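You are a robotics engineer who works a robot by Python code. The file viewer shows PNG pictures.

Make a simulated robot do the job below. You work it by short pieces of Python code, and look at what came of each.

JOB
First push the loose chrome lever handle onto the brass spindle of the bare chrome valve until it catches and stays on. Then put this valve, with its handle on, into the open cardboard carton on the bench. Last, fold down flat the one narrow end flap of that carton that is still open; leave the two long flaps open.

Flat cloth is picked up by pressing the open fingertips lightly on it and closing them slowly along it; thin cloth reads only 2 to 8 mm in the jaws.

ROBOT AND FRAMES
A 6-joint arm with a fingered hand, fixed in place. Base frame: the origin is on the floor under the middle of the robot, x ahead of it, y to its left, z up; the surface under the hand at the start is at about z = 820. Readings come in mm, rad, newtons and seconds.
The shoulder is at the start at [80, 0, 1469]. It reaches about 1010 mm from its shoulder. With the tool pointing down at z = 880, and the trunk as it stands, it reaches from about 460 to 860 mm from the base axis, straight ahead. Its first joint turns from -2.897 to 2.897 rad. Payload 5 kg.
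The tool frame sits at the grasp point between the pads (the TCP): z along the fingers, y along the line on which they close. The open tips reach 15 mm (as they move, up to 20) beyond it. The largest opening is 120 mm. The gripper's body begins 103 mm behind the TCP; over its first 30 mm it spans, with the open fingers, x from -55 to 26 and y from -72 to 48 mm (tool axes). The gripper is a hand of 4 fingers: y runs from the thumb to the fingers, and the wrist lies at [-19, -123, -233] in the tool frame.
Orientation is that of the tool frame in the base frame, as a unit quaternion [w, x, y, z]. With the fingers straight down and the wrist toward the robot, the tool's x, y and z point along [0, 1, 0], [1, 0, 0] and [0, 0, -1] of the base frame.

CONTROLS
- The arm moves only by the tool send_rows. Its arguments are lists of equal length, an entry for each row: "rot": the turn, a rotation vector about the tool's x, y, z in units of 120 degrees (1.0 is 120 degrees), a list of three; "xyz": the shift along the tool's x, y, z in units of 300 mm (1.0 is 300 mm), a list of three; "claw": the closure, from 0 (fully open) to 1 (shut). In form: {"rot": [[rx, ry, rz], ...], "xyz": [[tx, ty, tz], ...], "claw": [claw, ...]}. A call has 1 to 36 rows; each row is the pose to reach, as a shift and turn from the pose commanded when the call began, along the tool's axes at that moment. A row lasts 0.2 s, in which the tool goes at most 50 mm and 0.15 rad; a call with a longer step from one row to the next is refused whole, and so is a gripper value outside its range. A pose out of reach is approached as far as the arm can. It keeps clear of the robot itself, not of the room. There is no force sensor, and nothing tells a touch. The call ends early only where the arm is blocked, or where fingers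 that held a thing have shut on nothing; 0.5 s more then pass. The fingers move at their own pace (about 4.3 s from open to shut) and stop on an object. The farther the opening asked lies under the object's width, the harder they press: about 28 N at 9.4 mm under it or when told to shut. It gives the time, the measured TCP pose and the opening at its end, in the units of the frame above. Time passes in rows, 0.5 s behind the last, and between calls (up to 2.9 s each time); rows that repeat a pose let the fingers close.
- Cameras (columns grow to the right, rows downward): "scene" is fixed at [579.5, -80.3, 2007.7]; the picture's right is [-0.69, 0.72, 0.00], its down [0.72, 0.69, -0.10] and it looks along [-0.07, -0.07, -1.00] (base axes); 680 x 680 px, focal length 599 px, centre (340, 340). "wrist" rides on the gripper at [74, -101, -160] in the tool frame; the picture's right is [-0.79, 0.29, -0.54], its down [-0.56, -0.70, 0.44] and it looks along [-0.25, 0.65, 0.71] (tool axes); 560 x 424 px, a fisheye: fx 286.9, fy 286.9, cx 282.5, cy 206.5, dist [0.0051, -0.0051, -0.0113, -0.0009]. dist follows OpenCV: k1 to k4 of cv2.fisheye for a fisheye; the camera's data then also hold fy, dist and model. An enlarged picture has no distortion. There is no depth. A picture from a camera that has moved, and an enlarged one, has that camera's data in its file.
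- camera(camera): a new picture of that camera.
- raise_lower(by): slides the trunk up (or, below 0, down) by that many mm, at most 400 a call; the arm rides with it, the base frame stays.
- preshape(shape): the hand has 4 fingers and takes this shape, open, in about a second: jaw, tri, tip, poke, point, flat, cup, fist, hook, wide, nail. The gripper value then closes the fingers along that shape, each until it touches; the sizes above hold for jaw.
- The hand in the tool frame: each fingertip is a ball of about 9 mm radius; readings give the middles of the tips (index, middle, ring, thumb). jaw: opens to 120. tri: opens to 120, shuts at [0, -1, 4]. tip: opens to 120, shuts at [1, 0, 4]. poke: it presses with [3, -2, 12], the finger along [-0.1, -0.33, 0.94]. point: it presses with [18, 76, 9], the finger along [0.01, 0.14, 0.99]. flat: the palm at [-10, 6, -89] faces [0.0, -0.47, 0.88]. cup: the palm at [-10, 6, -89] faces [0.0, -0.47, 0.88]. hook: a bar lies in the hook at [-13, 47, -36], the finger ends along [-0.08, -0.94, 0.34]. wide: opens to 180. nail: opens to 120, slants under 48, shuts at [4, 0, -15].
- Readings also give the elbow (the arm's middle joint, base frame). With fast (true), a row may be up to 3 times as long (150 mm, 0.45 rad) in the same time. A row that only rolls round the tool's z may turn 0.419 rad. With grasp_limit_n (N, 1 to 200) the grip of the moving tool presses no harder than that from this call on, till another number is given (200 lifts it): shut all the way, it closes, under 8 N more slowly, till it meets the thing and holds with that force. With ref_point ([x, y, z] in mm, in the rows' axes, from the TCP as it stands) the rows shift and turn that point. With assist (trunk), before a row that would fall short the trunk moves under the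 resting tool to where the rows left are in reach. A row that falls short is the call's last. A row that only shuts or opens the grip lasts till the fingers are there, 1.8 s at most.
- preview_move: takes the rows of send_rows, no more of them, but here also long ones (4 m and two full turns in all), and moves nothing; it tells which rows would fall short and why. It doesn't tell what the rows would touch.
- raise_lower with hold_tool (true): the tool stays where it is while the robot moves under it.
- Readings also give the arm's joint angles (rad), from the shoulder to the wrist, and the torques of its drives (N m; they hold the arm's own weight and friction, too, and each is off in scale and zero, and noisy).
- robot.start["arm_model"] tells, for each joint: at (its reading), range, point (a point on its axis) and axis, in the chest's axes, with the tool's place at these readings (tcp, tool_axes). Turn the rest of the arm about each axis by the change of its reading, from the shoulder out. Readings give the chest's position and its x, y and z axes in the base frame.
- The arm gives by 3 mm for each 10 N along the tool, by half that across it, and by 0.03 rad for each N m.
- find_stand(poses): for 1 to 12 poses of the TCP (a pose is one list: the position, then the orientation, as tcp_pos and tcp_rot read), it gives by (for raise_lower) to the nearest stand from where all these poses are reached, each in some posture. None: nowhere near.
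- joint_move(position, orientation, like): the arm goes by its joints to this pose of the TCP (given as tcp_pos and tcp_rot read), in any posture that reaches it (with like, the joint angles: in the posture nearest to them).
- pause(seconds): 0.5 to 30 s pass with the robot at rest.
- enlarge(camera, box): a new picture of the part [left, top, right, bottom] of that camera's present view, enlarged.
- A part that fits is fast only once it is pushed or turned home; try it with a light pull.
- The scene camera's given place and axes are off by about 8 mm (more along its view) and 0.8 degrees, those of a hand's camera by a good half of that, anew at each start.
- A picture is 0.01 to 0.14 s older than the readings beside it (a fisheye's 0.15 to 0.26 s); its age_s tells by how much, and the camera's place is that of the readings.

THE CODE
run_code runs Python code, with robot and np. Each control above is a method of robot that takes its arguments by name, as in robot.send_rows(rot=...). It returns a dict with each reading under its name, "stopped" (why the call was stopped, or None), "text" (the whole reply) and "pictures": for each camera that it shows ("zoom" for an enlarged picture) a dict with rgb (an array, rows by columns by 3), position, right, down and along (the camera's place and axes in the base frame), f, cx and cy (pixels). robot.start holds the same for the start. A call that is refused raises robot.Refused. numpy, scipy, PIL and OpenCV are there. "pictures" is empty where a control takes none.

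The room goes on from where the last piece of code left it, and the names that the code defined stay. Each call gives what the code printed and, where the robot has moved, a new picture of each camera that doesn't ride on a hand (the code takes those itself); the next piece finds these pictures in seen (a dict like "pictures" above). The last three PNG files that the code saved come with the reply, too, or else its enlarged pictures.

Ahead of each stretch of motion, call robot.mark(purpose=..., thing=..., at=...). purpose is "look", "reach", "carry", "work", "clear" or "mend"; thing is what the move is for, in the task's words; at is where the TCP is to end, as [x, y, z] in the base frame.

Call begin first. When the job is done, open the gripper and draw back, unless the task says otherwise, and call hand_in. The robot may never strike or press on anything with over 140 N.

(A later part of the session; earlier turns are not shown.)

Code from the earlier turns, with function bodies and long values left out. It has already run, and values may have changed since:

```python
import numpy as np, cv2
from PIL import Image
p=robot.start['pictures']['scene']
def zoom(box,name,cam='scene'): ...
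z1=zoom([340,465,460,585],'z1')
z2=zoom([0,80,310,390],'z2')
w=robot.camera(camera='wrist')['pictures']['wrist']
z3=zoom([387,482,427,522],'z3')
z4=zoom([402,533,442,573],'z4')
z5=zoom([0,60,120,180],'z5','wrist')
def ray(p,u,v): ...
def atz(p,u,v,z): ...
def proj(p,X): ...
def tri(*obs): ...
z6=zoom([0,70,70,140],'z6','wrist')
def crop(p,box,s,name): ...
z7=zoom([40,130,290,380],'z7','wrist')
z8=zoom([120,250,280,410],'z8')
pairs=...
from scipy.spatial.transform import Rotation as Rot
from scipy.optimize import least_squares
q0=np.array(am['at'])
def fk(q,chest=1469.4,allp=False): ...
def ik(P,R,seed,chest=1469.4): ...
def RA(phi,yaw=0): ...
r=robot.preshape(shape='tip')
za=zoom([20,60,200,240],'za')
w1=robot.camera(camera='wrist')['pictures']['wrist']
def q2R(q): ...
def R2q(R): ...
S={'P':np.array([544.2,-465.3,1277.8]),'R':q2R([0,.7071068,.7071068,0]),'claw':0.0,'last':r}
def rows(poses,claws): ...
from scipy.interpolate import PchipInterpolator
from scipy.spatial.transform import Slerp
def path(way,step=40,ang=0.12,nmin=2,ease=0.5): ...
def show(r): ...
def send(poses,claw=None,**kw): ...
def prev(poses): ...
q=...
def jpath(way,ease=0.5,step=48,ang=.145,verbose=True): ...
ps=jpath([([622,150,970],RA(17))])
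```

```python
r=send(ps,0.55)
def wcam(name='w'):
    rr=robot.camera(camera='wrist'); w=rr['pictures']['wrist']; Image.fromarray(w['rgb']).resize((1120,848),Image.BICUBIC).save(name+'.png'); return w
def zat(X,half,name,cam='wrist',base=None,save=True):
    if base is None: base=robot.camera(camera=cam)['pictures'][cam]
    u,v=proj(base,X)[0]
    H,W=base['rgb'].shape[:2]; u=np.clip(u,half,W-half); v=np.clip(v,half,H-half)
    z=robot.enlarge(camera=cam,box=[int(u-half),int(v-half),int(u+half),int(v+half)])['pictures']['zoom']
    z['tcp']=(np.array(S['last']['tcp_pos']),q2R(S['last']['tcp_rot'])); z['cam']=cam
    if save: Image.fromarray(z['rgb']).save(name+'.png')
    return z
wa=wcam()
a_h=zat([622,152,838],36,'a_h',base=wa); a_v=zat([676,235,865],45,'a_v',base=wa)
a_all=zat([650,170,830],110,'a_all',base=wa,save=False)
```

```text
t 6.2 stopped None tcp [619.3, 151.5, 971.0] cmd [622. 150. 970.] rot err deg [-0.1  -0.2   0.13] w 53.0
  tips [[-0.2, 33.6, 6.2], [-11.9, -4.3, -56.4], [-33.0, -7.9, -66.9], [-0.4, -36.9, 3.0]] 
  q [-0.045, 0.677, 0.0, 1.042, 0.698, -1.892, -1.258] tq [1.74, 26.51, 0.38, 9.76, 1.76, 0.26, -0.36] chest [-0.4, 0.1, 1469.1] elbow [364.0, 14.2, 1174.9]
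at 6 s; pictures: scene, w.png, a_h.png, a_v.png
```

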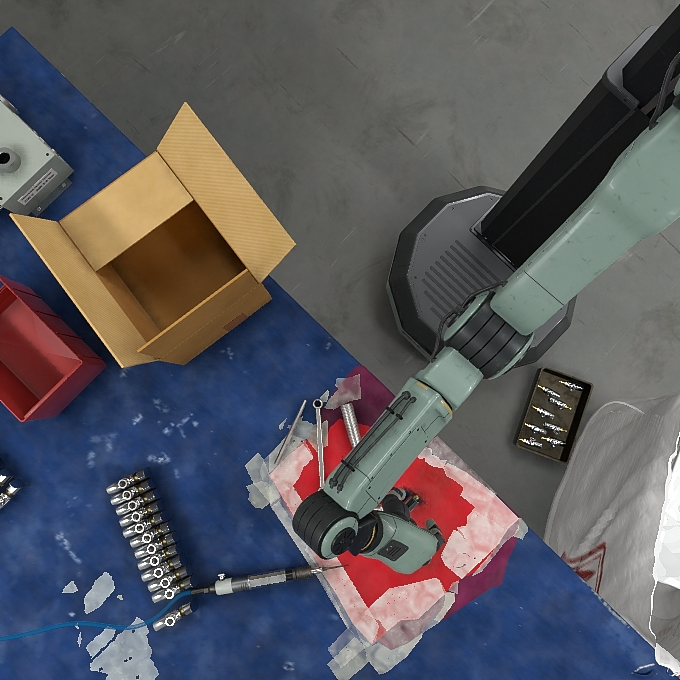

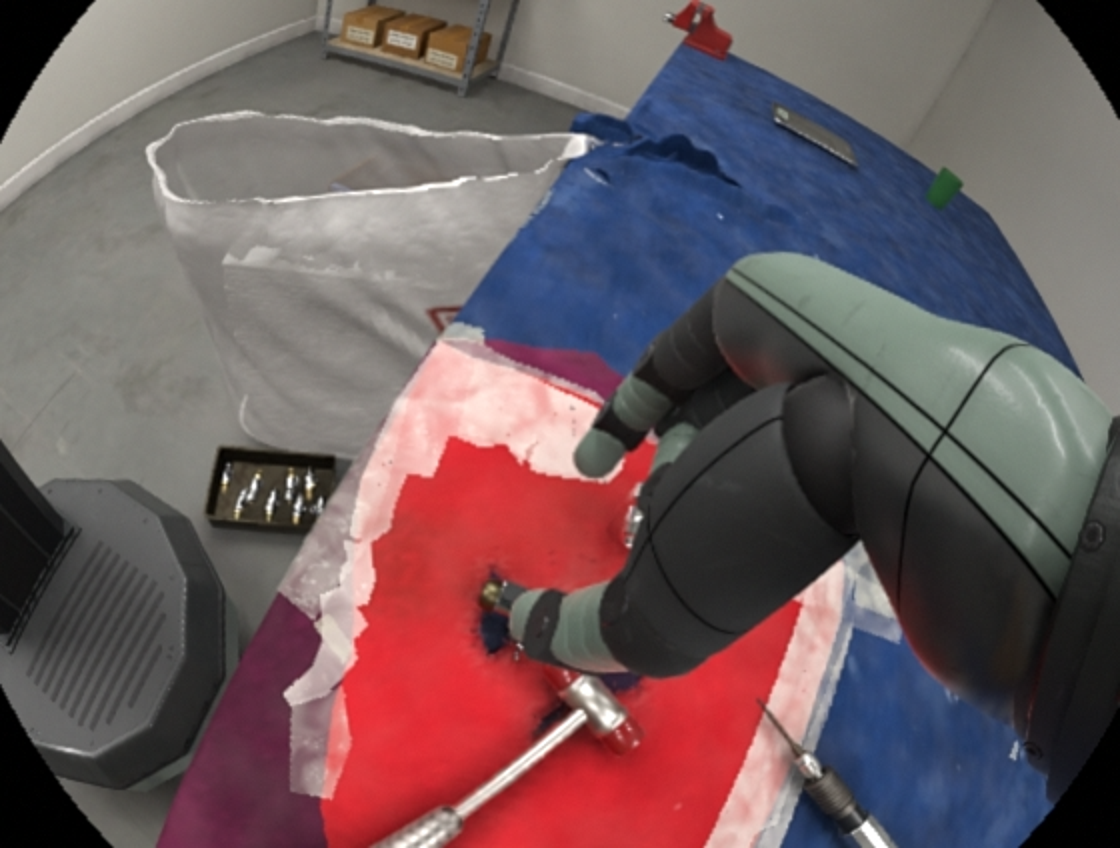

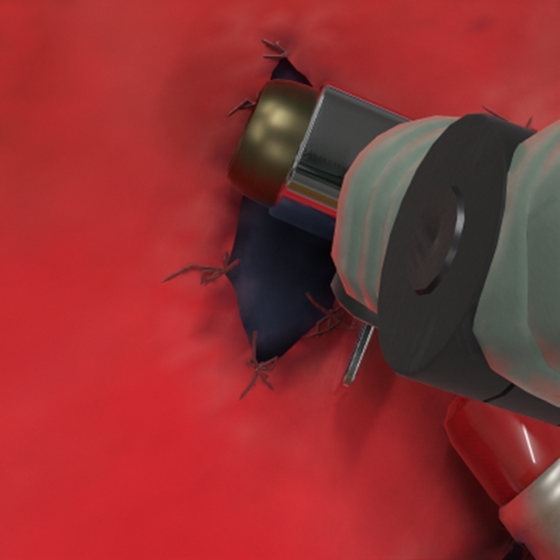

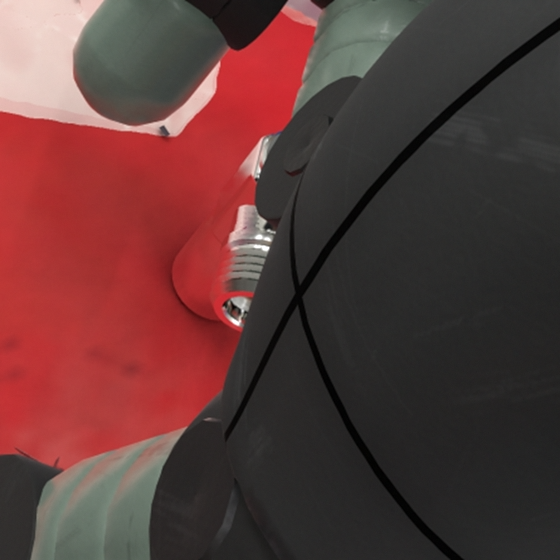

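```python
wa['tcp']=(np.array(r['tcp_pos']),q2R(r['tcp_rot']))
sa=zat(np.array(r['tcp_pos']),57,'sa',cam='scene')
r=robot.raise_lower(by=-70); S['P']=S['P']+[0,0,-70]; S['last']=r; show(r)
wb=wcam(); wb['tcp']=(np.array(r['tcp_pos']),q2R(r['tcp_rot']))
b_h=zat([622,152,838],40,'b_h',base=wb)
b_all=zat([620,170,830],110,'b_all',base=wb)
sb=zat(np.array(r['tcp_pos']),57,'sb',cam='scene')
```

```text
t 7.6 stopped None tcp [620.6, 151.0, 900.6] cmd [622. 150. 900.] rot err deg [-0.1  -0.2   0.13] w 54.8
  tips [[-0.9, 36.5, 4.6], [-11.2, -3.4, -54.6], [-33.3, -8.4, -65.1], [0.1, -37.1, 2.9]] 
  q [-0.045, 0.679, 0.0, 1.04, 0.698, -1.892, -1.258] tq [1.32, 25.75, 0.37, 10.63, 1.66, 0.48, -0.46] chest [-1.6, -0.5, 1399.8] elbow [365.1, 12.1, 1108.3]
at 8 s; pictures: scene, b_h.png, b_all.png, sb.png
```

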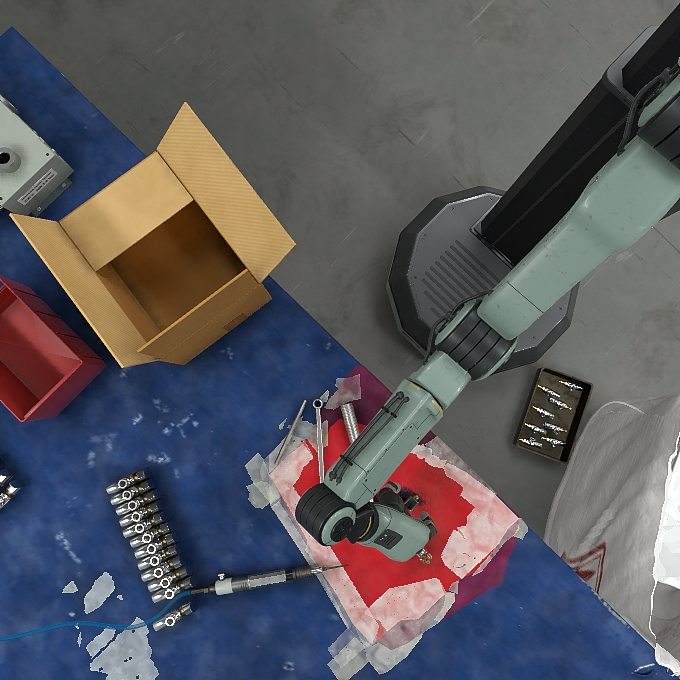

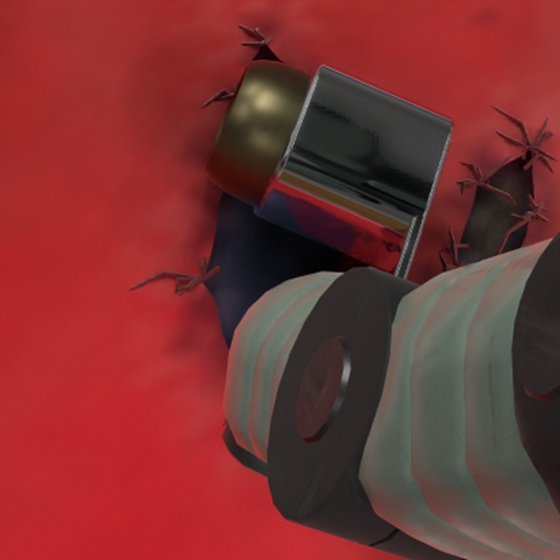

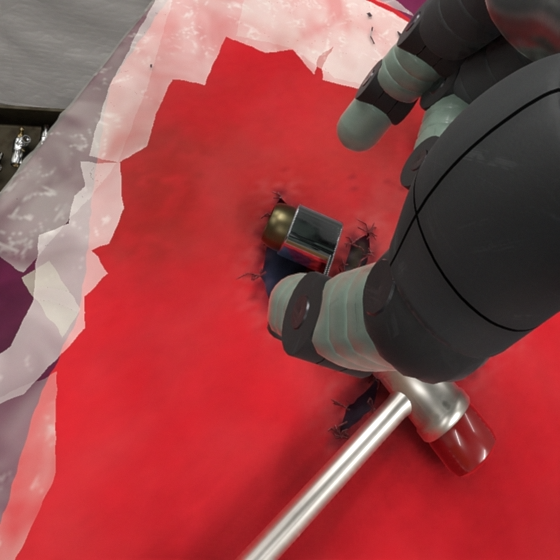

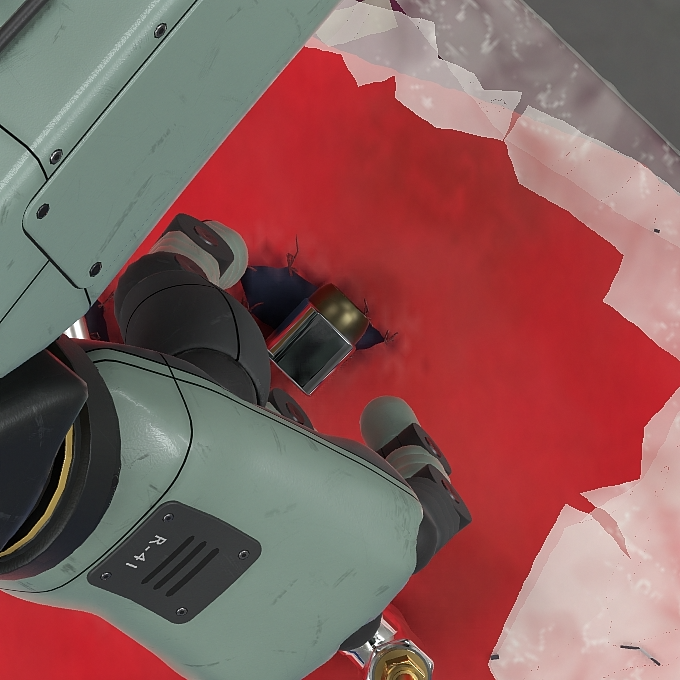

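```python
Pb,Rb=wb['tcp']; tips_b=np.array(S['last']['fingertips'])
b_i=zat(Pb+Rb@tips_b[0],40,'b_i',base=wb)
sb2=zat(Pb,28,'sb2',cam='scene')
s_big=zat([600,200,824],110,'s_big',cam='scene',save=False)
def ortho(pic,x0,x1,y0,y1,z,res=0.4):
    xs=np.arange(x0,x1,res);ys=np.arange(y0,y1,res);X,Y=np.meshgrid(xs,ys,indexing='ij')
    uv=proj(pic,np.stack([X.ravel(),Y.ravel(),np.full(X.size,z)],1)).astype(np.float32)-0.5
    return cv2.remap(pic['rgb'],uv[:,0].reshape(X.shape),uv[:,1].reshape(X.shape),cv2.INTER_CUBIC)
O=[ortho(pp,480,760,20,340,824,0.5) for pp in (s_big,a_all,b_all)]
Image.fromarray(np.hstack(O)).save('o.png')
print(proj(b_i,Pb+Rb@tips_b[0]),proj(sb2,[Pb+Rb@tips_b[0],Pb+Rb@tips_b[3]]),proj(b_h,Pb+Rb@tips_b[3]))
for w_ in (wa,wb):
    P_,R_=w_['tcp']; print(R_.T@(w_['position']-P_),R_.T@w_['along'],R_.T@w_['right'])
```

```text
[[278.394 281.771]] [[520.884 514.572]
 [165.22  167.014]] [[286.735 393.454]]
[  72.84  -101.041 -159.903] [-0.251  0.653  0.715] [-0.789  0.289 -0.542]
[  73.904 -100.84  -160.314] [-0.252  0.652  0.715] [-0.789  0.288 -0.542]
at 8 s; pictures: b_i.png, sb2.png, o.png
```

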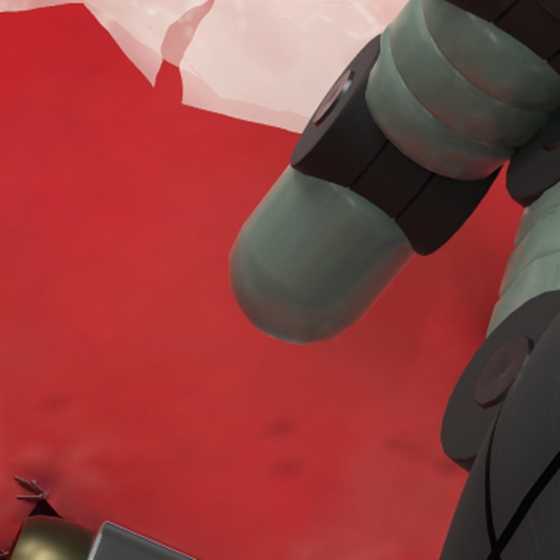

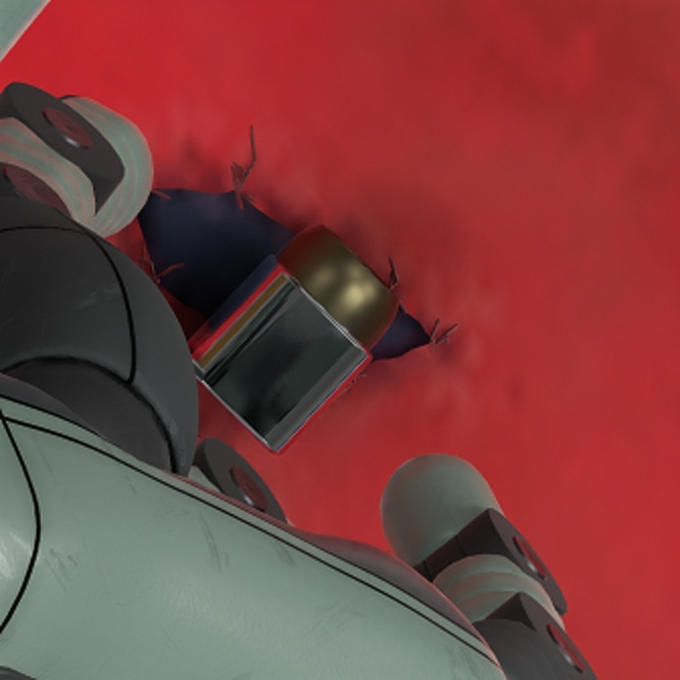

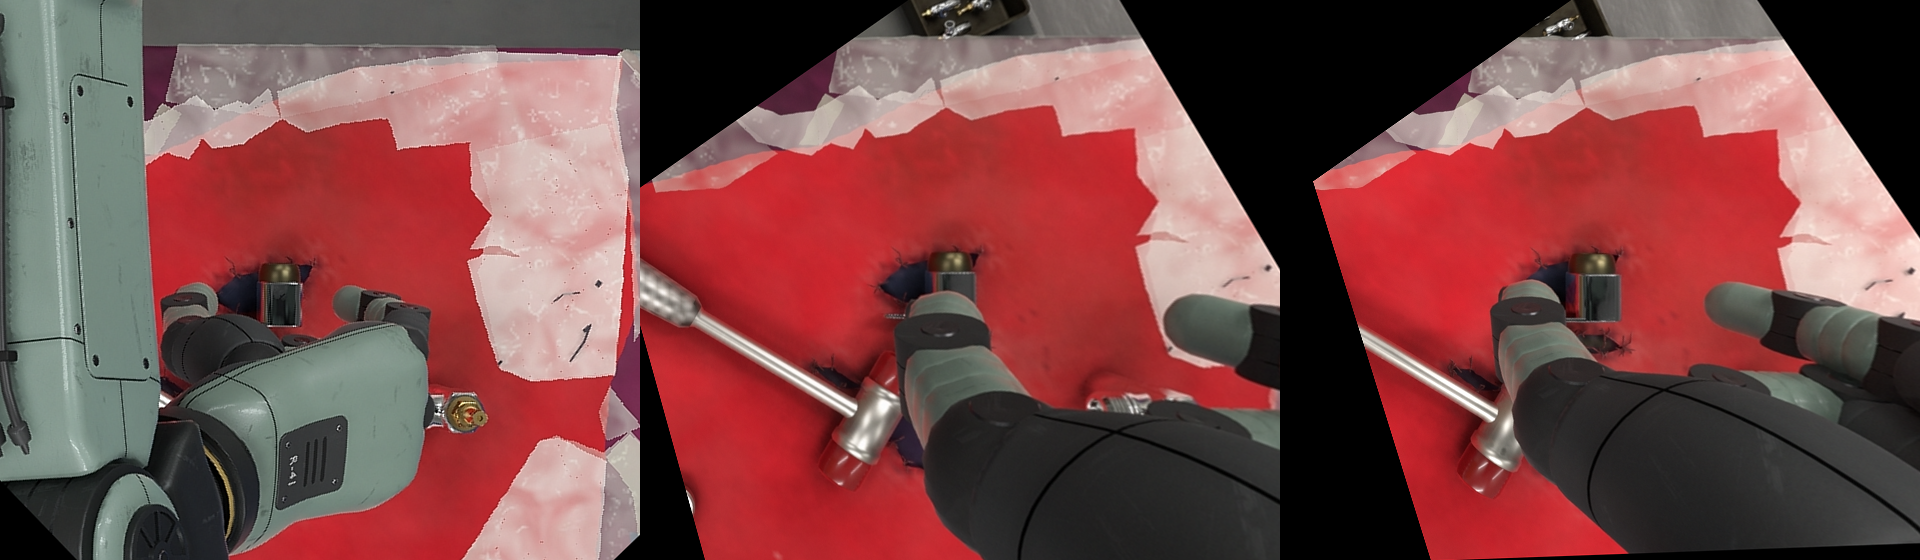

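```python
for z_ in (p,z1,z2,z3,z4,z8,za): z_['cam']='scene'
for z_ in (w,w1,z5,z6,z7,wa,wb): z_['cam']='wrist'
feats=[(390,120),(397,148),(470,143),(490,213),(472,250),(282,120),(203,141),(190,158),(393,92),(598,284),(500,362),(277,95),(565,295),(555,438),(610,378),(196,98)]
O5=ortho(z5,480,760,20,340,824,0.5)
def g(im): return im[:,:,1].astype(np.float32)
tracks=[]
def o2w(c,r_): return np.array([480+.5*r_,20+.5*c,824])
for c,r_ in feats:
    T=g(O[0])[r_-16:r_+17,c-16:c+17]; obs=[(s_big,*proj(s_big,o2w(c,r_))[0],0.4)]; info=[]
    for pic,im,sg in ((a_all,O[1],.4),(b_all,O[2],.4),(z5,O5,1.2)):
        c0,r0=max(c-16-22,0),max(r_-16-34,0); A=g(im)[r0:r_+17+14,c0:c+17+28]
        M=cv2.matchTemplate(A,T,cv2.TM_CCOEFF_NORMED); _,mx,_,(j,i)=cv2.minMaxLoc(M)
        if mx>.88 and 0<i<M.shape[0]-1 and 0<j<M.shape[1]-1:
            dj=.5*(M[i,j-1]-M[i,j+1])/(M[i,j-1]-2*M[i,j]+M[i,j+1]);di=.5*(M[i-1,j]-M[i+1,j])/(M[i-1,j]-2*M[i,j]+M[i+1,j])
            cc,rr=c0+j+dj+16,r0+i+di+16; obs.append((pic,*proj(pic,o2w(cc,rr))[0],sg)); info.append((round(mx,2),round(float(cc-c),1),round(float(rr-r_),1)))
        else: info.append(None)
    print((c,r_),info); tracks.append(obs)
```

```text
(390, 120) [(0.98, 25.0, -13.6), (0.98, 26.8, -13.1), None]
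(397, 148) [(0.98, 25.1, -13.5), (0.98, 26.7, -12.8), None]
(470, 143) [(0.98, 25.4, -14.1), None, None]
(490, 213) [(0.98, 27.0, -14.1), None, None]
(472, 250) [None, None, None]
(282, 120) [(0.97, 24.0, -11.7), (0.96, 24.4, -11.7), None]
(203, 141) [(0.98, 23.8, -10.4), (0.98, 23.2, -10.4), (0.95, 12.0, -14.6)]
(190, 158) [(0.99, 23.9, -10.1), (0.99, 23.2, -10.1), (0.96, 12.6, -14.2)]
(393, 92) [(0.91, 24.7, -13.9), (0.91, 25.8, -13.3), None]
(598, 284) [None, None, None]
(500, 362) [None, None, (0.96, 17.3, -16.1)]
(277, 95) [(0.94, 23.0, -11.2), (0.95, 23.1, -11.1), None]
(565, 295) [None, None, None]
(555, 438) [None, None, None]
(610, 378) [None, None, None]
(196, 98) [(0.94, 22.9, -9.8), (0.95, 22.3, -10.1), None]
at 8 s; pictures: none, as the robot has not moved
```

```python
def match(T,im,c,r_,rad=14,h=16,thr=.85):
    c0,r0=max(int(c)-h-rad,0),max(int(r_)-h-rad,0); A=g(im)[r0:int(r_)+h+1+rad,c0:int(c)+h+1+rad]
    if A.shape[0]<T.shape[0]+2 or A.shape[1]<T.shape[1]+2: return None
    M=cv2.matchTemplate(A,T,cv2.TM_CCOEFF_NORMED); _,mx,_,(j,i)=cv2.minMaxLoc(M)
    if mx>thr and 0<i<M.shape[0]-1 and 0<j<M.shape[1]-1:
        dj=.5*(M[i,j-1]-M[i,j+1])/(M[i,j-1]-2*M[i,j]+M[i,j+1]);di=.5*(M[i-1,j]-M[i+1,j])/(M[i-1,j]-2*M[i,j]+M[i+1,j])
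        return float(c0+j+dj+h),float(r0+i+di+h)
tracks=[]
for c,r_ in feats:
    T=g(O[0])[r_-16:r_+17,c-16:c+17]; obs=[(s_big,*proj(s_big,o2w(c,r_))[0],0.3)]
    for pic,im,sg,dc,dr in ((a_all,O[1],.3,26,-13),(b_all,O[2],.3,28,-13),(z5,O5,1.0,15,-15)):
        m=match(T,im,c+dc,r_+dr)
        if m: obs.append((pic,*proj(pic,o2w(*m))[0],sg))
    if len(obs)>1: tracks.append(obs)
tracks+=[[(z3,367,58,.3),(a_h,162,280,.3),(b_h,130,290,.3)],[(z3,603,342,.3),(a_h,279,56,.4),(b_h,263,42,.4)],
 [(z3,217,140,.3),(a_h,259,368,.4)],[(z4,659,374,.3),(a_v,165,131,.4),(z6,223/4,368+381/4,1.)],[(z3,352,625,.4),(b_h,528,148,.4)]]
free=[[(a[0],a[1],a[2],1.5) for a in v] for k,v in pairs.items()]
known=[(b_i,299,277,Pb+Rb@tips_b[0],.8),(sb2,439,510,Pb+Rb@tips_b[0],.8),(a_v,135,63,wa['tcp'][0]+wa['tcp'][1]@np.array([-.5,36.2,5]),1.2),
 (za,297,541,np.array([544.1,-465.2,1277.8])+[64.3,-.4,-4.6],2.0)]
CAL={'scene':np.zeros(6),'wrist':np.zeros(6)}
def cor(pic,cal=None,extra=None):
    e=(cal or CAL)[pic['cam']]; B=np.stack([pic['right'],pic['down'],pic['along']],1)
    U,_,Vt=np.linalg.svd(B);B=U@Vt
    B2=B@Rot.from_rotvec(e[3:]).as_matrix(); pos=pic['position']+B@e[:3]
    if extra is not None: B2=Rot.from_rotvec(extra[3:]).as_matrix()@B2; pos=pos+extra[:3]
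    o=dict(pic); o.update(position=pos,right=B2[:,0],down=B2[:,1],along=B2[:,2]); return o
grp=lambda pic: None if pic['cam']=='scene' else (0 if pic['position'][2]>1300 else 1 if pic['position'][2]>1110 else 2)
def res(x,verbose=False):
    cal={'scene':x[:6],'wrist':x[6:12]};z0=x[12];ex=x[13:].reshape(3,6);out=[];cache={}
    def C(pic):
        if id(pic) not in cache: cache[id(pic)]=cor(pic,cal,None if grp(pic) is None else ex[grp(pic)])
        return cache[id(pic)]
    for t in tracks:
        X=np.array([atz(C(a),u,v,z0)[:2] for a,u,v,s in t]);s=np.array([a[3] for a in t]);m=(X/s[:,None]**2).sum(0)/(1/s**2).sum()
        out+=list(((X-m)/s[:,None]).ravel())
        if verbose: print(m.round(1),np.linalg.norm(X-m,axis=1).round(1))
    for t in free:
        (o1,d1),(o2,d2)=[ray(C(a),u,v) for a,u,v,s in t]; n=np.cross(d1,d2); out.append((o1-o2)@n/np.linalg.norm(n)/1.5)
    for a,u,v,X,s in known:
        o,d=ray(C(a),u,v); e=np.cross(X-o,d); out+=list(e/s)
        if verbose: print('known',np.linalg.norm(e).round(1))
    out+=list(x[:3]/[5,5,9])+list(x[3:6]/.01)+list(x[6:9]/3)+list(x[9:12]/.006)+list((ex/[.5,.5,.5,.002,.002,.002]).ravel())
    return np.array(out)
x0=np.zeros(31);x0[12]=824
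sol=least_squares(res,x0,loss='soft_l1',x_scale=np.r_[[1,1,1,.002,.002,.002]*2,1,[1,1,1,.002,.002,.002]*3]);x=sol.x
res(x,True);print(x[:13],x[13:].reshape(3,6),sol.cost); print('sd',np.sqrt(np.diag(np.linalg.inv(sol.jac.T@sol.jac)))[:13])
CAL={'scene':x[:6],'wrist':x[6:12]};Z0=x[12];EX=x[13:].reshape(3,6)
c3=cor(z3);cbh=cor(b_h,extra=EX[2]);cah=cor(a_h,extra=EX[1]);c6=cor(z6,extra=EX[0]);c4=cor(z4)
print('C',tri((c3,520,358),(cbh,321,67),(cah,326,86),(c6,398/4,368+599/4)))
print('D',tri((c3,400,486),(cbh,453,120),(c6,487/4,368+572/4)))
print('tip',tri((c3,148,233),(cah,346,384),(c6,642/4,368+665/4)))
print('spindle',tri((c4,440,488),(c6,243/4,368+211/4)))
```

```text
[531.5 224. ] [0.2 0.  0.2]
[545.5 227.5] [0.  0.1 0.1]
[543.1 263.9] [0.2 0.2 0.1]
[578.2 274.2] [0.2 0.1 0.2]
[596.6 265.4] [0.  0.2 0.2]
[531.8 169.7] [0.1 0.  0.1 0.7]
[542.5 130. ] [0.  0.1 0.1 0.1]
[551.  123.5] [0.1 0.1 0.1 0.2]
[517.4 225.4] [0.1 0.1 0. ]
[652.7 279.6] [0.  0.3]
[519.4 166.9] [0.3 0.1 0.2]
[521.1 126.3] [0.2 0.2 0.2 0.8]
[600.2 141.4] [0.2 0.4 0.2]
[604.5 185.1] [0.4 0.7 0.3]
[620.2 134.9] [0.1 0.2]
[652.8 279.4] [0.1 0.2 0.5]
[650.2 186.5] [0.4 0.4]
known 0.6
known 0.1
known 1.8
known 2.3
[  7.255  -4.146  -3.887  -0.004   0.003  -0.004  -2.302  -1.722  -2.316
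  -0.009  -0.001   0.006 826.238] [[ 0.013 -0.031 -0.05  -0.001  0.     0.001]
 [-0.003 -0.278  0.797  0.001  0.    -0.003]
 [-0.078  0.233 -0.415 -0.001  0.001  0.   ]] 16.849590571820276
sd [4.589 4.741 2.077 0.004 0.004 0.003 0.952 1.266 1.852 0.004 0.003 0.002
 2.565]
C (array([612.847, 175.633, 843.656]), [0.3, 0.3, 0.4, 0.4])
D (array([633.747, 175.533, 844.164]), [0.4, 0.7, 0.4])
tip (array([633.332, 134.654, 837.158]), [0.2, 0.2, 0.1])
spindle (array([673.782, 246.378, 905.082]), [0.2, 0.2])
at 8 s; pictures: none, as the robot has not moved
```

```python
csb2=cor(sb2);cav=cor(a_v,extra=EX[1])
X,e=tri((csb2,67,125),(cbh,325,390)); print('thumb disc',Rb.T@(X-Pb),e)
X,e=tri((csb2,528,560),(cor(b_i,extra=EX[2]),335,97)); print('index disc',Rb.T@(X-Pb),e)
X,e=tri((csb2,248,490),(cor(b_i,extra=EX[2]),503,371)); print('middle disc',Rb.T@(X-Pb),e)
print('outlet',tri((c4,215,222),(cav,240,310),(c6,450/4,368+388/4)))
for n,uv in dict(A=(303,393),B=(415,252),C=(525,360),D=(400,488)).items(): print(n,atz(c3,*uv,843.5))
for n,uv in dict(Bb=(397,229),Ab=(283,350)).items(): print(n,atz(c3,*uv,827))
for n,uv in dict(n1=(462,188),n2=(560,287)).items(): print(n,atz(c3,*uv,835))
print('Bb w',atz(cbh,254,211,827),'B w',atz(cbh,277,172,843), 'neck',atz(cbh,208,160,835),atz(cbh,250,65,835))
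print('spindle dia',np.linalg.norm(atz(c4,409,488,905)-atz(c4,472,488,905)))
```

```text
thumb disc [ 11.406 -47.635 -22.907] [0.3, 0.3]
index disc [  9.708  46.437 -12.383] [0.6, 0.6]
middle disc [ -3.936   5.613 -37.048] [0.6, 0.6]
outlet (array([672.775, 218.972, 864.802]), [0.9, 2.1, 1.3])
A [633.728 159.583 843.5  ]
B [612.432 157.823 843.5  ]
C [612.462 175.979 843.5  ]
D [633.715 175.552 843.5  ]
Bb [612.542 157.696 827.   ]
Ab [632.592 157.675 827.   ]
n1 [603.295 158.398 835.   ]
n2 [603.568 174.929 835.   ]
Bb w [612.639 158.856 827.   ] B w [612.473 158.49  843.   ] neck [603.155 159.715 835.   ] [603.574 176.251 835.   ]
spindle dia 7.072992824497158
at 8 s; pictures: none, as the robot has not moved
```

```python
robot.mark(purpose='reach',thing='chrome lever handle',at=[619.5,167.3,840.3])
ps=path([([621.1,165.5,862],RA(17)),([621.0,166.2,839.8],RA(17))],step=10)
r=send(ps,0.70)
def snap(tag,half=40,sh=28,X=None):
    rr=robot.camera(camera='wrist'); w_=rr['pictures']['wrist']; w_['cam']='wrist'
    P=np.array(S['last']['tcp_pos']) if X is None else np.array(X,float)
    return zat(P,half,tag+'_w',base=w_),zat(P,sh,tag+'_s',cam='scene'),w_
c_w,c_s,wc=snap('c')
print(robot.camera(camera='wrist')['text'])
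```

```text
t 9.5 stopped None tcp [619.9, 167.4, 841.5] cmd [621.  166.2 839.8] rot err deg [-0.1  -0.2   0.13] w 34.4
  tips [[1.2, 27.2, 4.8], [-11.2, -5.0, -54.9], [-33.3, -8.4, -65.1], [0.0, -27.4, 3.9]] 
  q [-0.072, 0.691, 0.0, 0.843, 0.674, -1.731, -1.358] tq [1.23, 25.15, 0.45, 10.34, 1.53, 0.12, -0.32] chest [-1.2, -0.7, 1399.8] elbow [369.7, 22.8, 1112.1]
taken
at 9 s; pictures: scene, c_w.png, c_s.png
```

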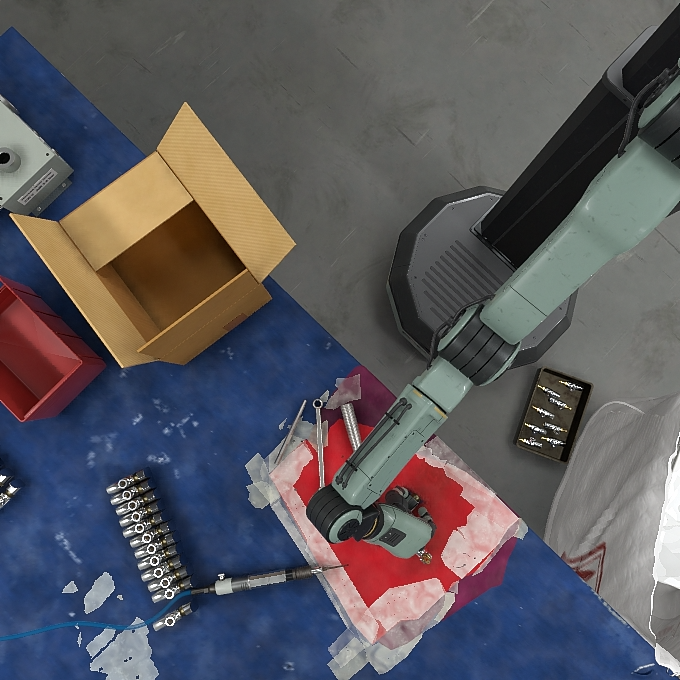

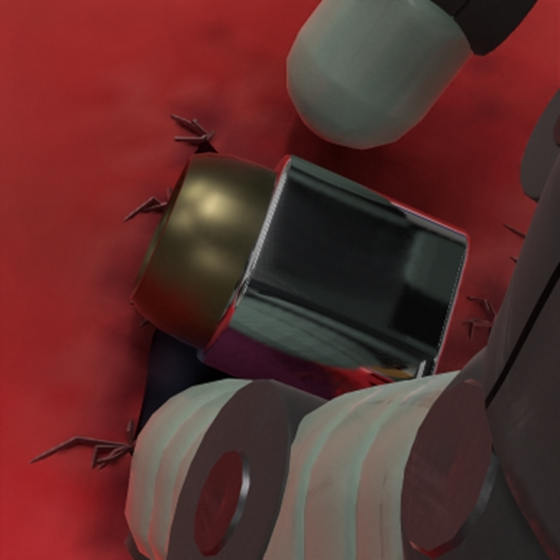

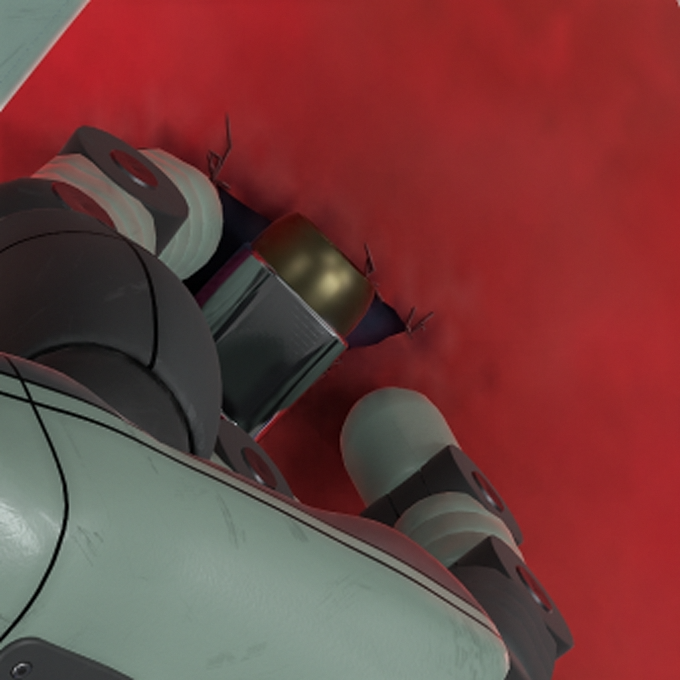

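```python
A_,B_=cor(c_w),cor(c_s)
print('index',tri((A_,359,76),(B_,393,439)))
print('C',tri((A_,288,159),(B_,343,341)),'D',tri((A_,468,235),(c3,400,486)))
print('knot',tri((A_,31,460),(B_,228,117)))
print('thumb disc',tri((A_,222,503),(B_,133,168)))
def tcpcam(pic):
    R=q2R(S['last']['tcp_rot']); return pic['position']-R@np.array([73.9,-100.9,-160.2])
print(tcpcam(c_w))
```

```text
index (array([618.166, 191.436, 843.156]), [0.0, 0.0])
C (array([612.764, 174.172, 848.561]), [0.3, 0.3]) D (array([633.441, 174.07 , 849.187]), [0.2, 0.2])
knot (array([600.618, 140.907, 830.168]), [0.2, 0.2])
thumb disc (array([615.207, 128.765, 868.129]), [0.2, 0.2])
[620.129 168.26  841.11 ]
at 9 s; pictures: none, as the robot has not moved
```

```python
Pg=S['P']+[-0.4,1.2,-1.7]
r=send([(Pg,RA(17)),(Pg,RA(17))],[0.76,1.0])
d_w,d_s,wd=snap('d')
```

```text
t 10.6 stopped None tcp [619.1, 168.9, 841.1] cmd [620.6 167.4 838.1] rot err deg [-0.1  -0.2   0.13] w 24.4
  tips [[1.8, 17.1, 3.2], [-10.5, -5.6, -65.2], [-33.4, -8.6, -72.5], [0.2, -17.5, 2.2]] 
  q [-0.073, 0.689, 0.0, 0.841, 0.674, -1.728, -1.358] tq [1.2, 24.74, 0.43, 9.35, 1.57, 0.61, -0.52] chest [-1.8, -0.7, 1399.8] elbow [366.3, 20.0, 1109.7]
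at 11 s; pictures: scene, d_w.png, d_s.png
```

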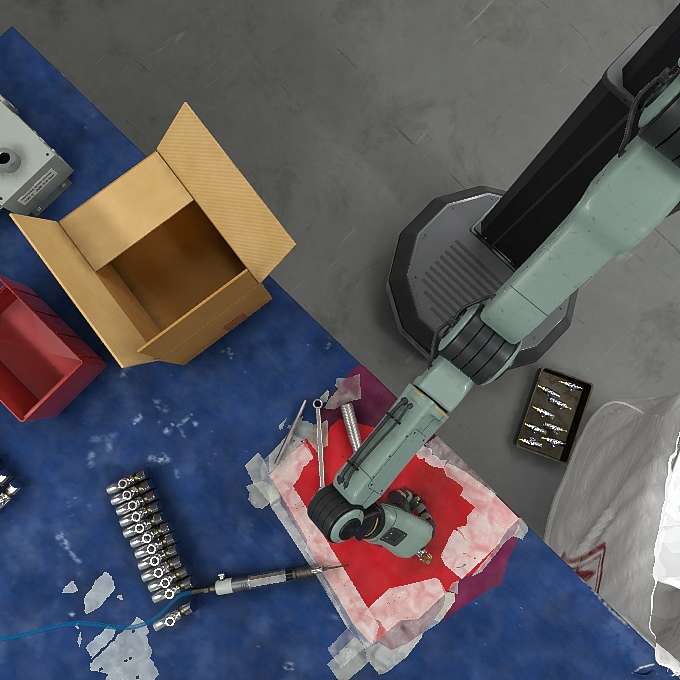

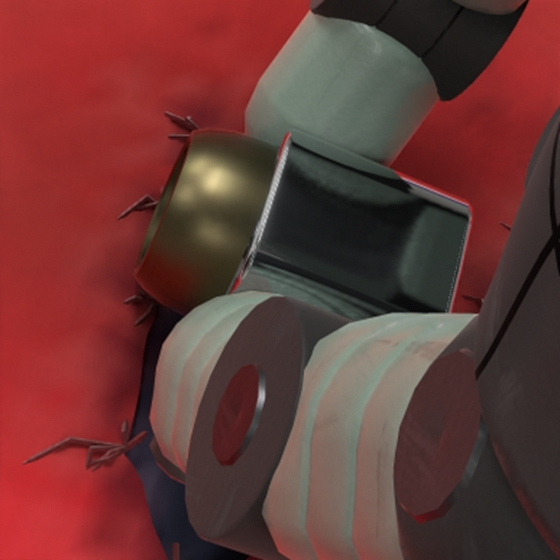

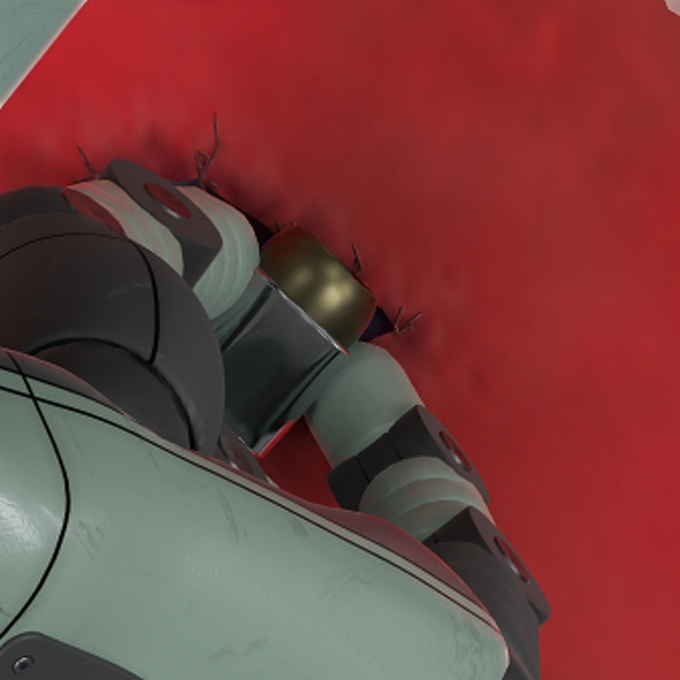

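```python
ps=path([([620,167,885],RA(9)),([635,190,955],RA(-35)),([668,242,950],RA(-73))],step=25,ang=.12)
pr=robot.preview_move(**rows(ps,[1]*len(ps))); print(len(ps),pr['text'])
if 'every row is in reach' in pr['text']:
    robot.mark(purpose='carry',thing='chrome lever handle',at=[668,242,950])
    r=send(ps)
    e_w,e_s,we=snap('e',half=55,X=[672,245,925])
    Image.fromarray(we['rgb']).resize((1120,848),Image.BICUBIC).save('w.png')
```

```text
17 every row is in reach
fingertips at the last pose, as now bent (base frame): [[668.0, 260.0, 948.0], [607.0, 238.0, 980.0], [606.0, 235.0, 1004.0], [668.0, 226.0, 950.0]]
t 14.6 stopped None tcp [665.6, 241.7, 951.1] cmd [668. 242. 950.] rot err deg [ 0.2   0.09 -0.28] w 20.9
  tips [[2.5, 17.4, 4.6], [-11.2, -2.8, -68.6], [-34.6, -5.1, -78.0], [1.4, -17.1, 1.7]] 
  q [-0.316, 0.024, 0.0, 1.791, 0.639, -0.59, -2.021] tq [1.54, 14.94, 0.66, 12.94, 1.14, 2.43, -0.32] chest [-1.5, -0.6, 1399.8] elbow [125.5, 16.4, 991.7]
at 15 s; pictures: scene, e_w.png, e_s.png, w.png
```

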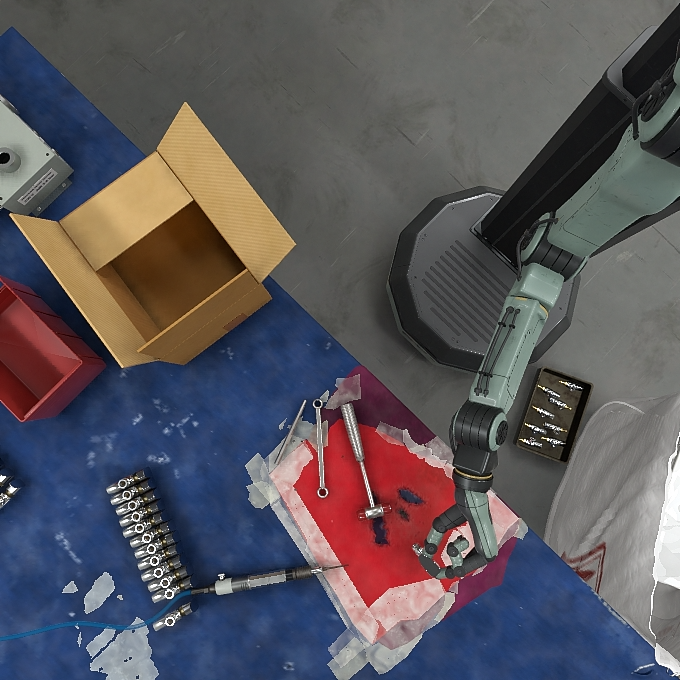

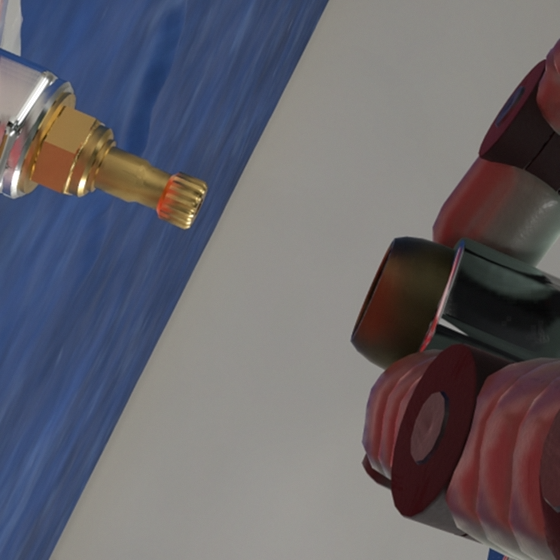

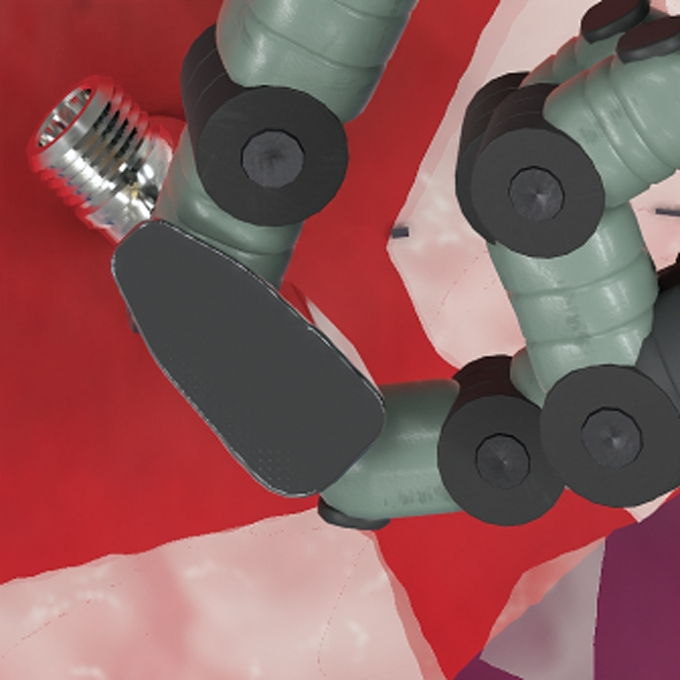

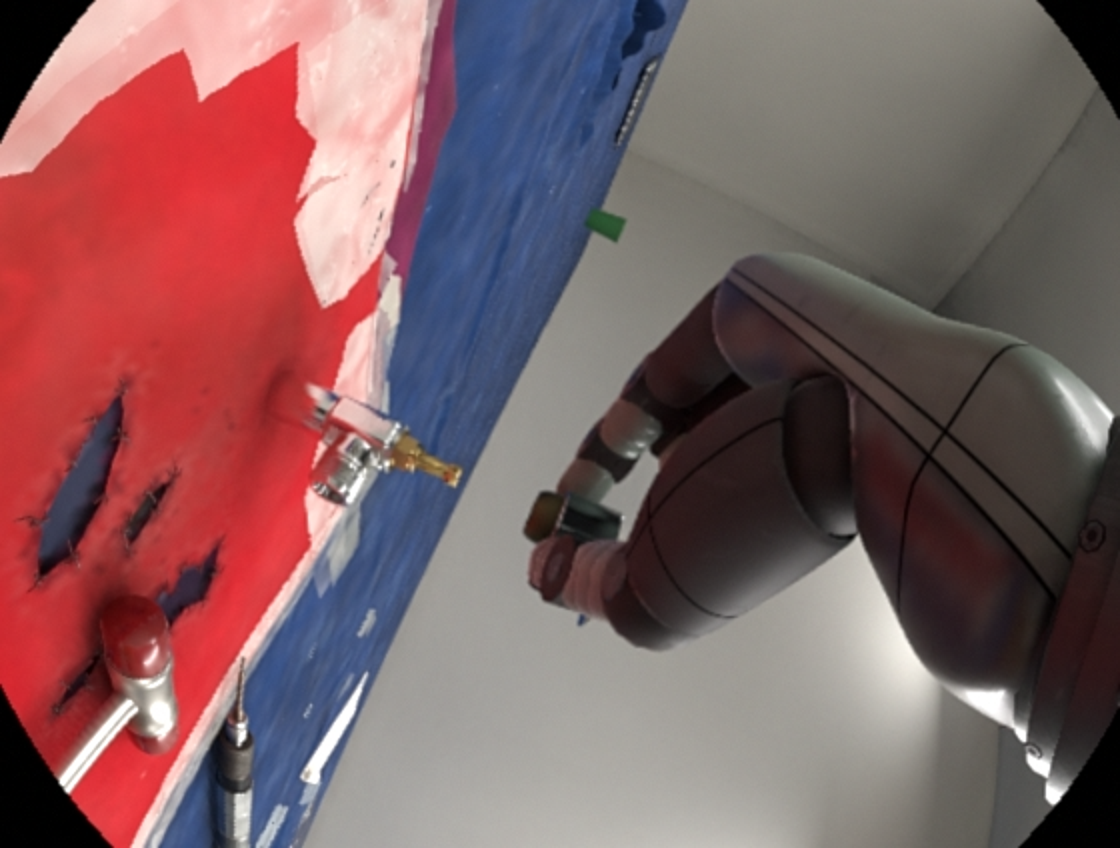

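```python
def side(pic,X,half=20,res=0.05,name=None,grid=True,hz=None):
    c=cor(pic) ; X=np.array(X,float); d=X-c['position']; d[2]=0; d/=np.linalg.norm(d); rt=np.array([d[1],-d[0],0])
    hz=hz or half
    a=np.arange(-half,half,res); b=np.arange(-hz,hz,res); U,V=np.meshgrid(a,b)
    pts=X+U.reshape(-1,1)*rt-V.reshape(-1,1)*np.array([0,0,1.])
    uv=proj(c,pts).astype(np.float32)-.5
    im=cv2.remap(pic['rgb'],uv[:,0].reshape(U.shape),uv[:,1].reshape(U.shape),cv2.INTER_CUBIC)
    im=(255*(im/255.)**.7).astype(np.uint8)
    D=(X-c['position'])@d
    o=dict(rgb=im,position=c['position'],right=rt,down=np.array([0,0,-1.]),along=d,f=D/res,cx=half/res,cy=(hz+X[2]-c['position'][2])/res)
    if name: Image.fromarray(im).save(name+'.png')
    return o
e_h=zat([667,242,950],36,'e_h',base=we,save=False); e_v=zat([674,246,892],36,'e_v',base=we,save=False); e_V=zat([674,246,865],65,'e_V',base=we,save=False)
e_m=zat([640,240,826],110,'e_m',base=we,save=False)
sh=side(e_h,[667,242,950],name='sh'); sv=side(e_v,[674,246,892],name='sv'); sV=side(e_V,[674,246,865],half=50,res=.125,name='sV')
print({k:v for k,v in sh.items() if k!='rgb'}); print(tcpcam(e_h))
```

```text
{'position': array([488.184, 140.453, 924.327]), 'right': array([ 0.494, -0.87 ,  0.   ]), 'down': array([ 0.,  0., -1.]), 'along': array([0.87 , 0.494, 0.   ]), 'f': np.float64(4112.754172429055), 'cx': 400.0, 'cy': np.float64(913.4689310673002)}
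[665.627 241.37  951.13 ]
at 15 s; pictures: sh.png, sv.png, sV.png
```

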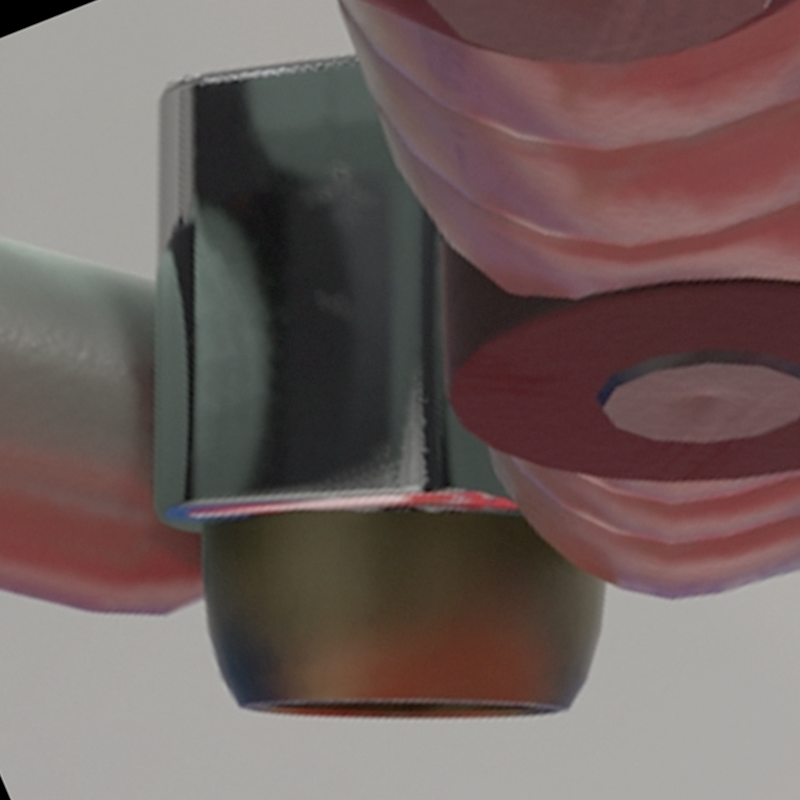

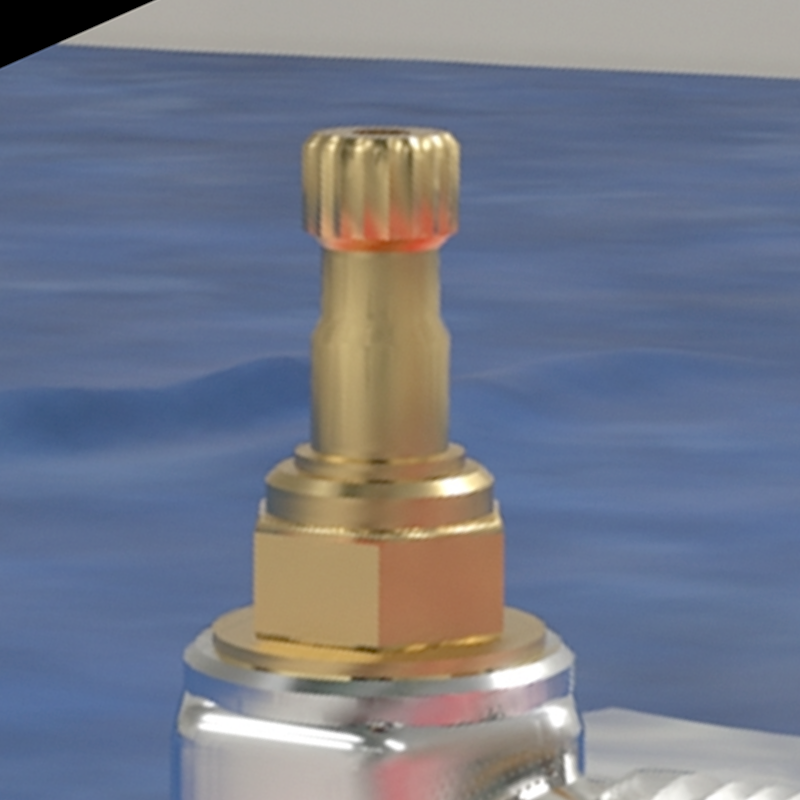

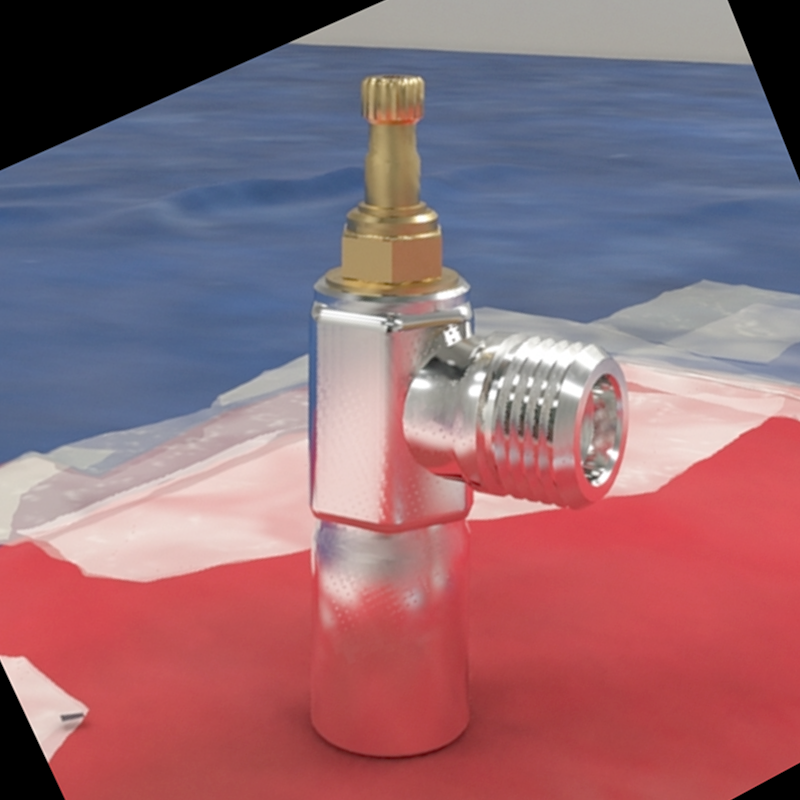

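```python
def top(pic,X,half=30,res=.075,name=None):
    im=ortho(cor(pic),X[0]-half,X[0]+half,X[1]-half,X[1]+half,X[2],res)
    if name: Image.fromarray(im).save(name+'.png')
    return im
SP,e=tri((cor(z4),440.5,488),(sv,381,132)); print('spindle',SP,e)
top(e_s,[667,232,965.3],name='th'); top(z4,[674,246,SP[2]],half=20,res=.05,name='tv')
print('base',atz(sV,390,757,826),atz(sV,390,757,824),atz(sV,72,718,826),atz(sV,72,718,824),atz(cor(z4),659,374,825))
```

```text
spindle [673.416 246.571 905.385] [0.2, 0.2]
base [663.361 241.317 826.   ] [666.924 243.368 824.   ] [652.497 280.581 826.   ] [655.839 283.432 824.   ] [652.864 279.72  825.   ]
at 15 s; pictures: th.png, tv.png
```

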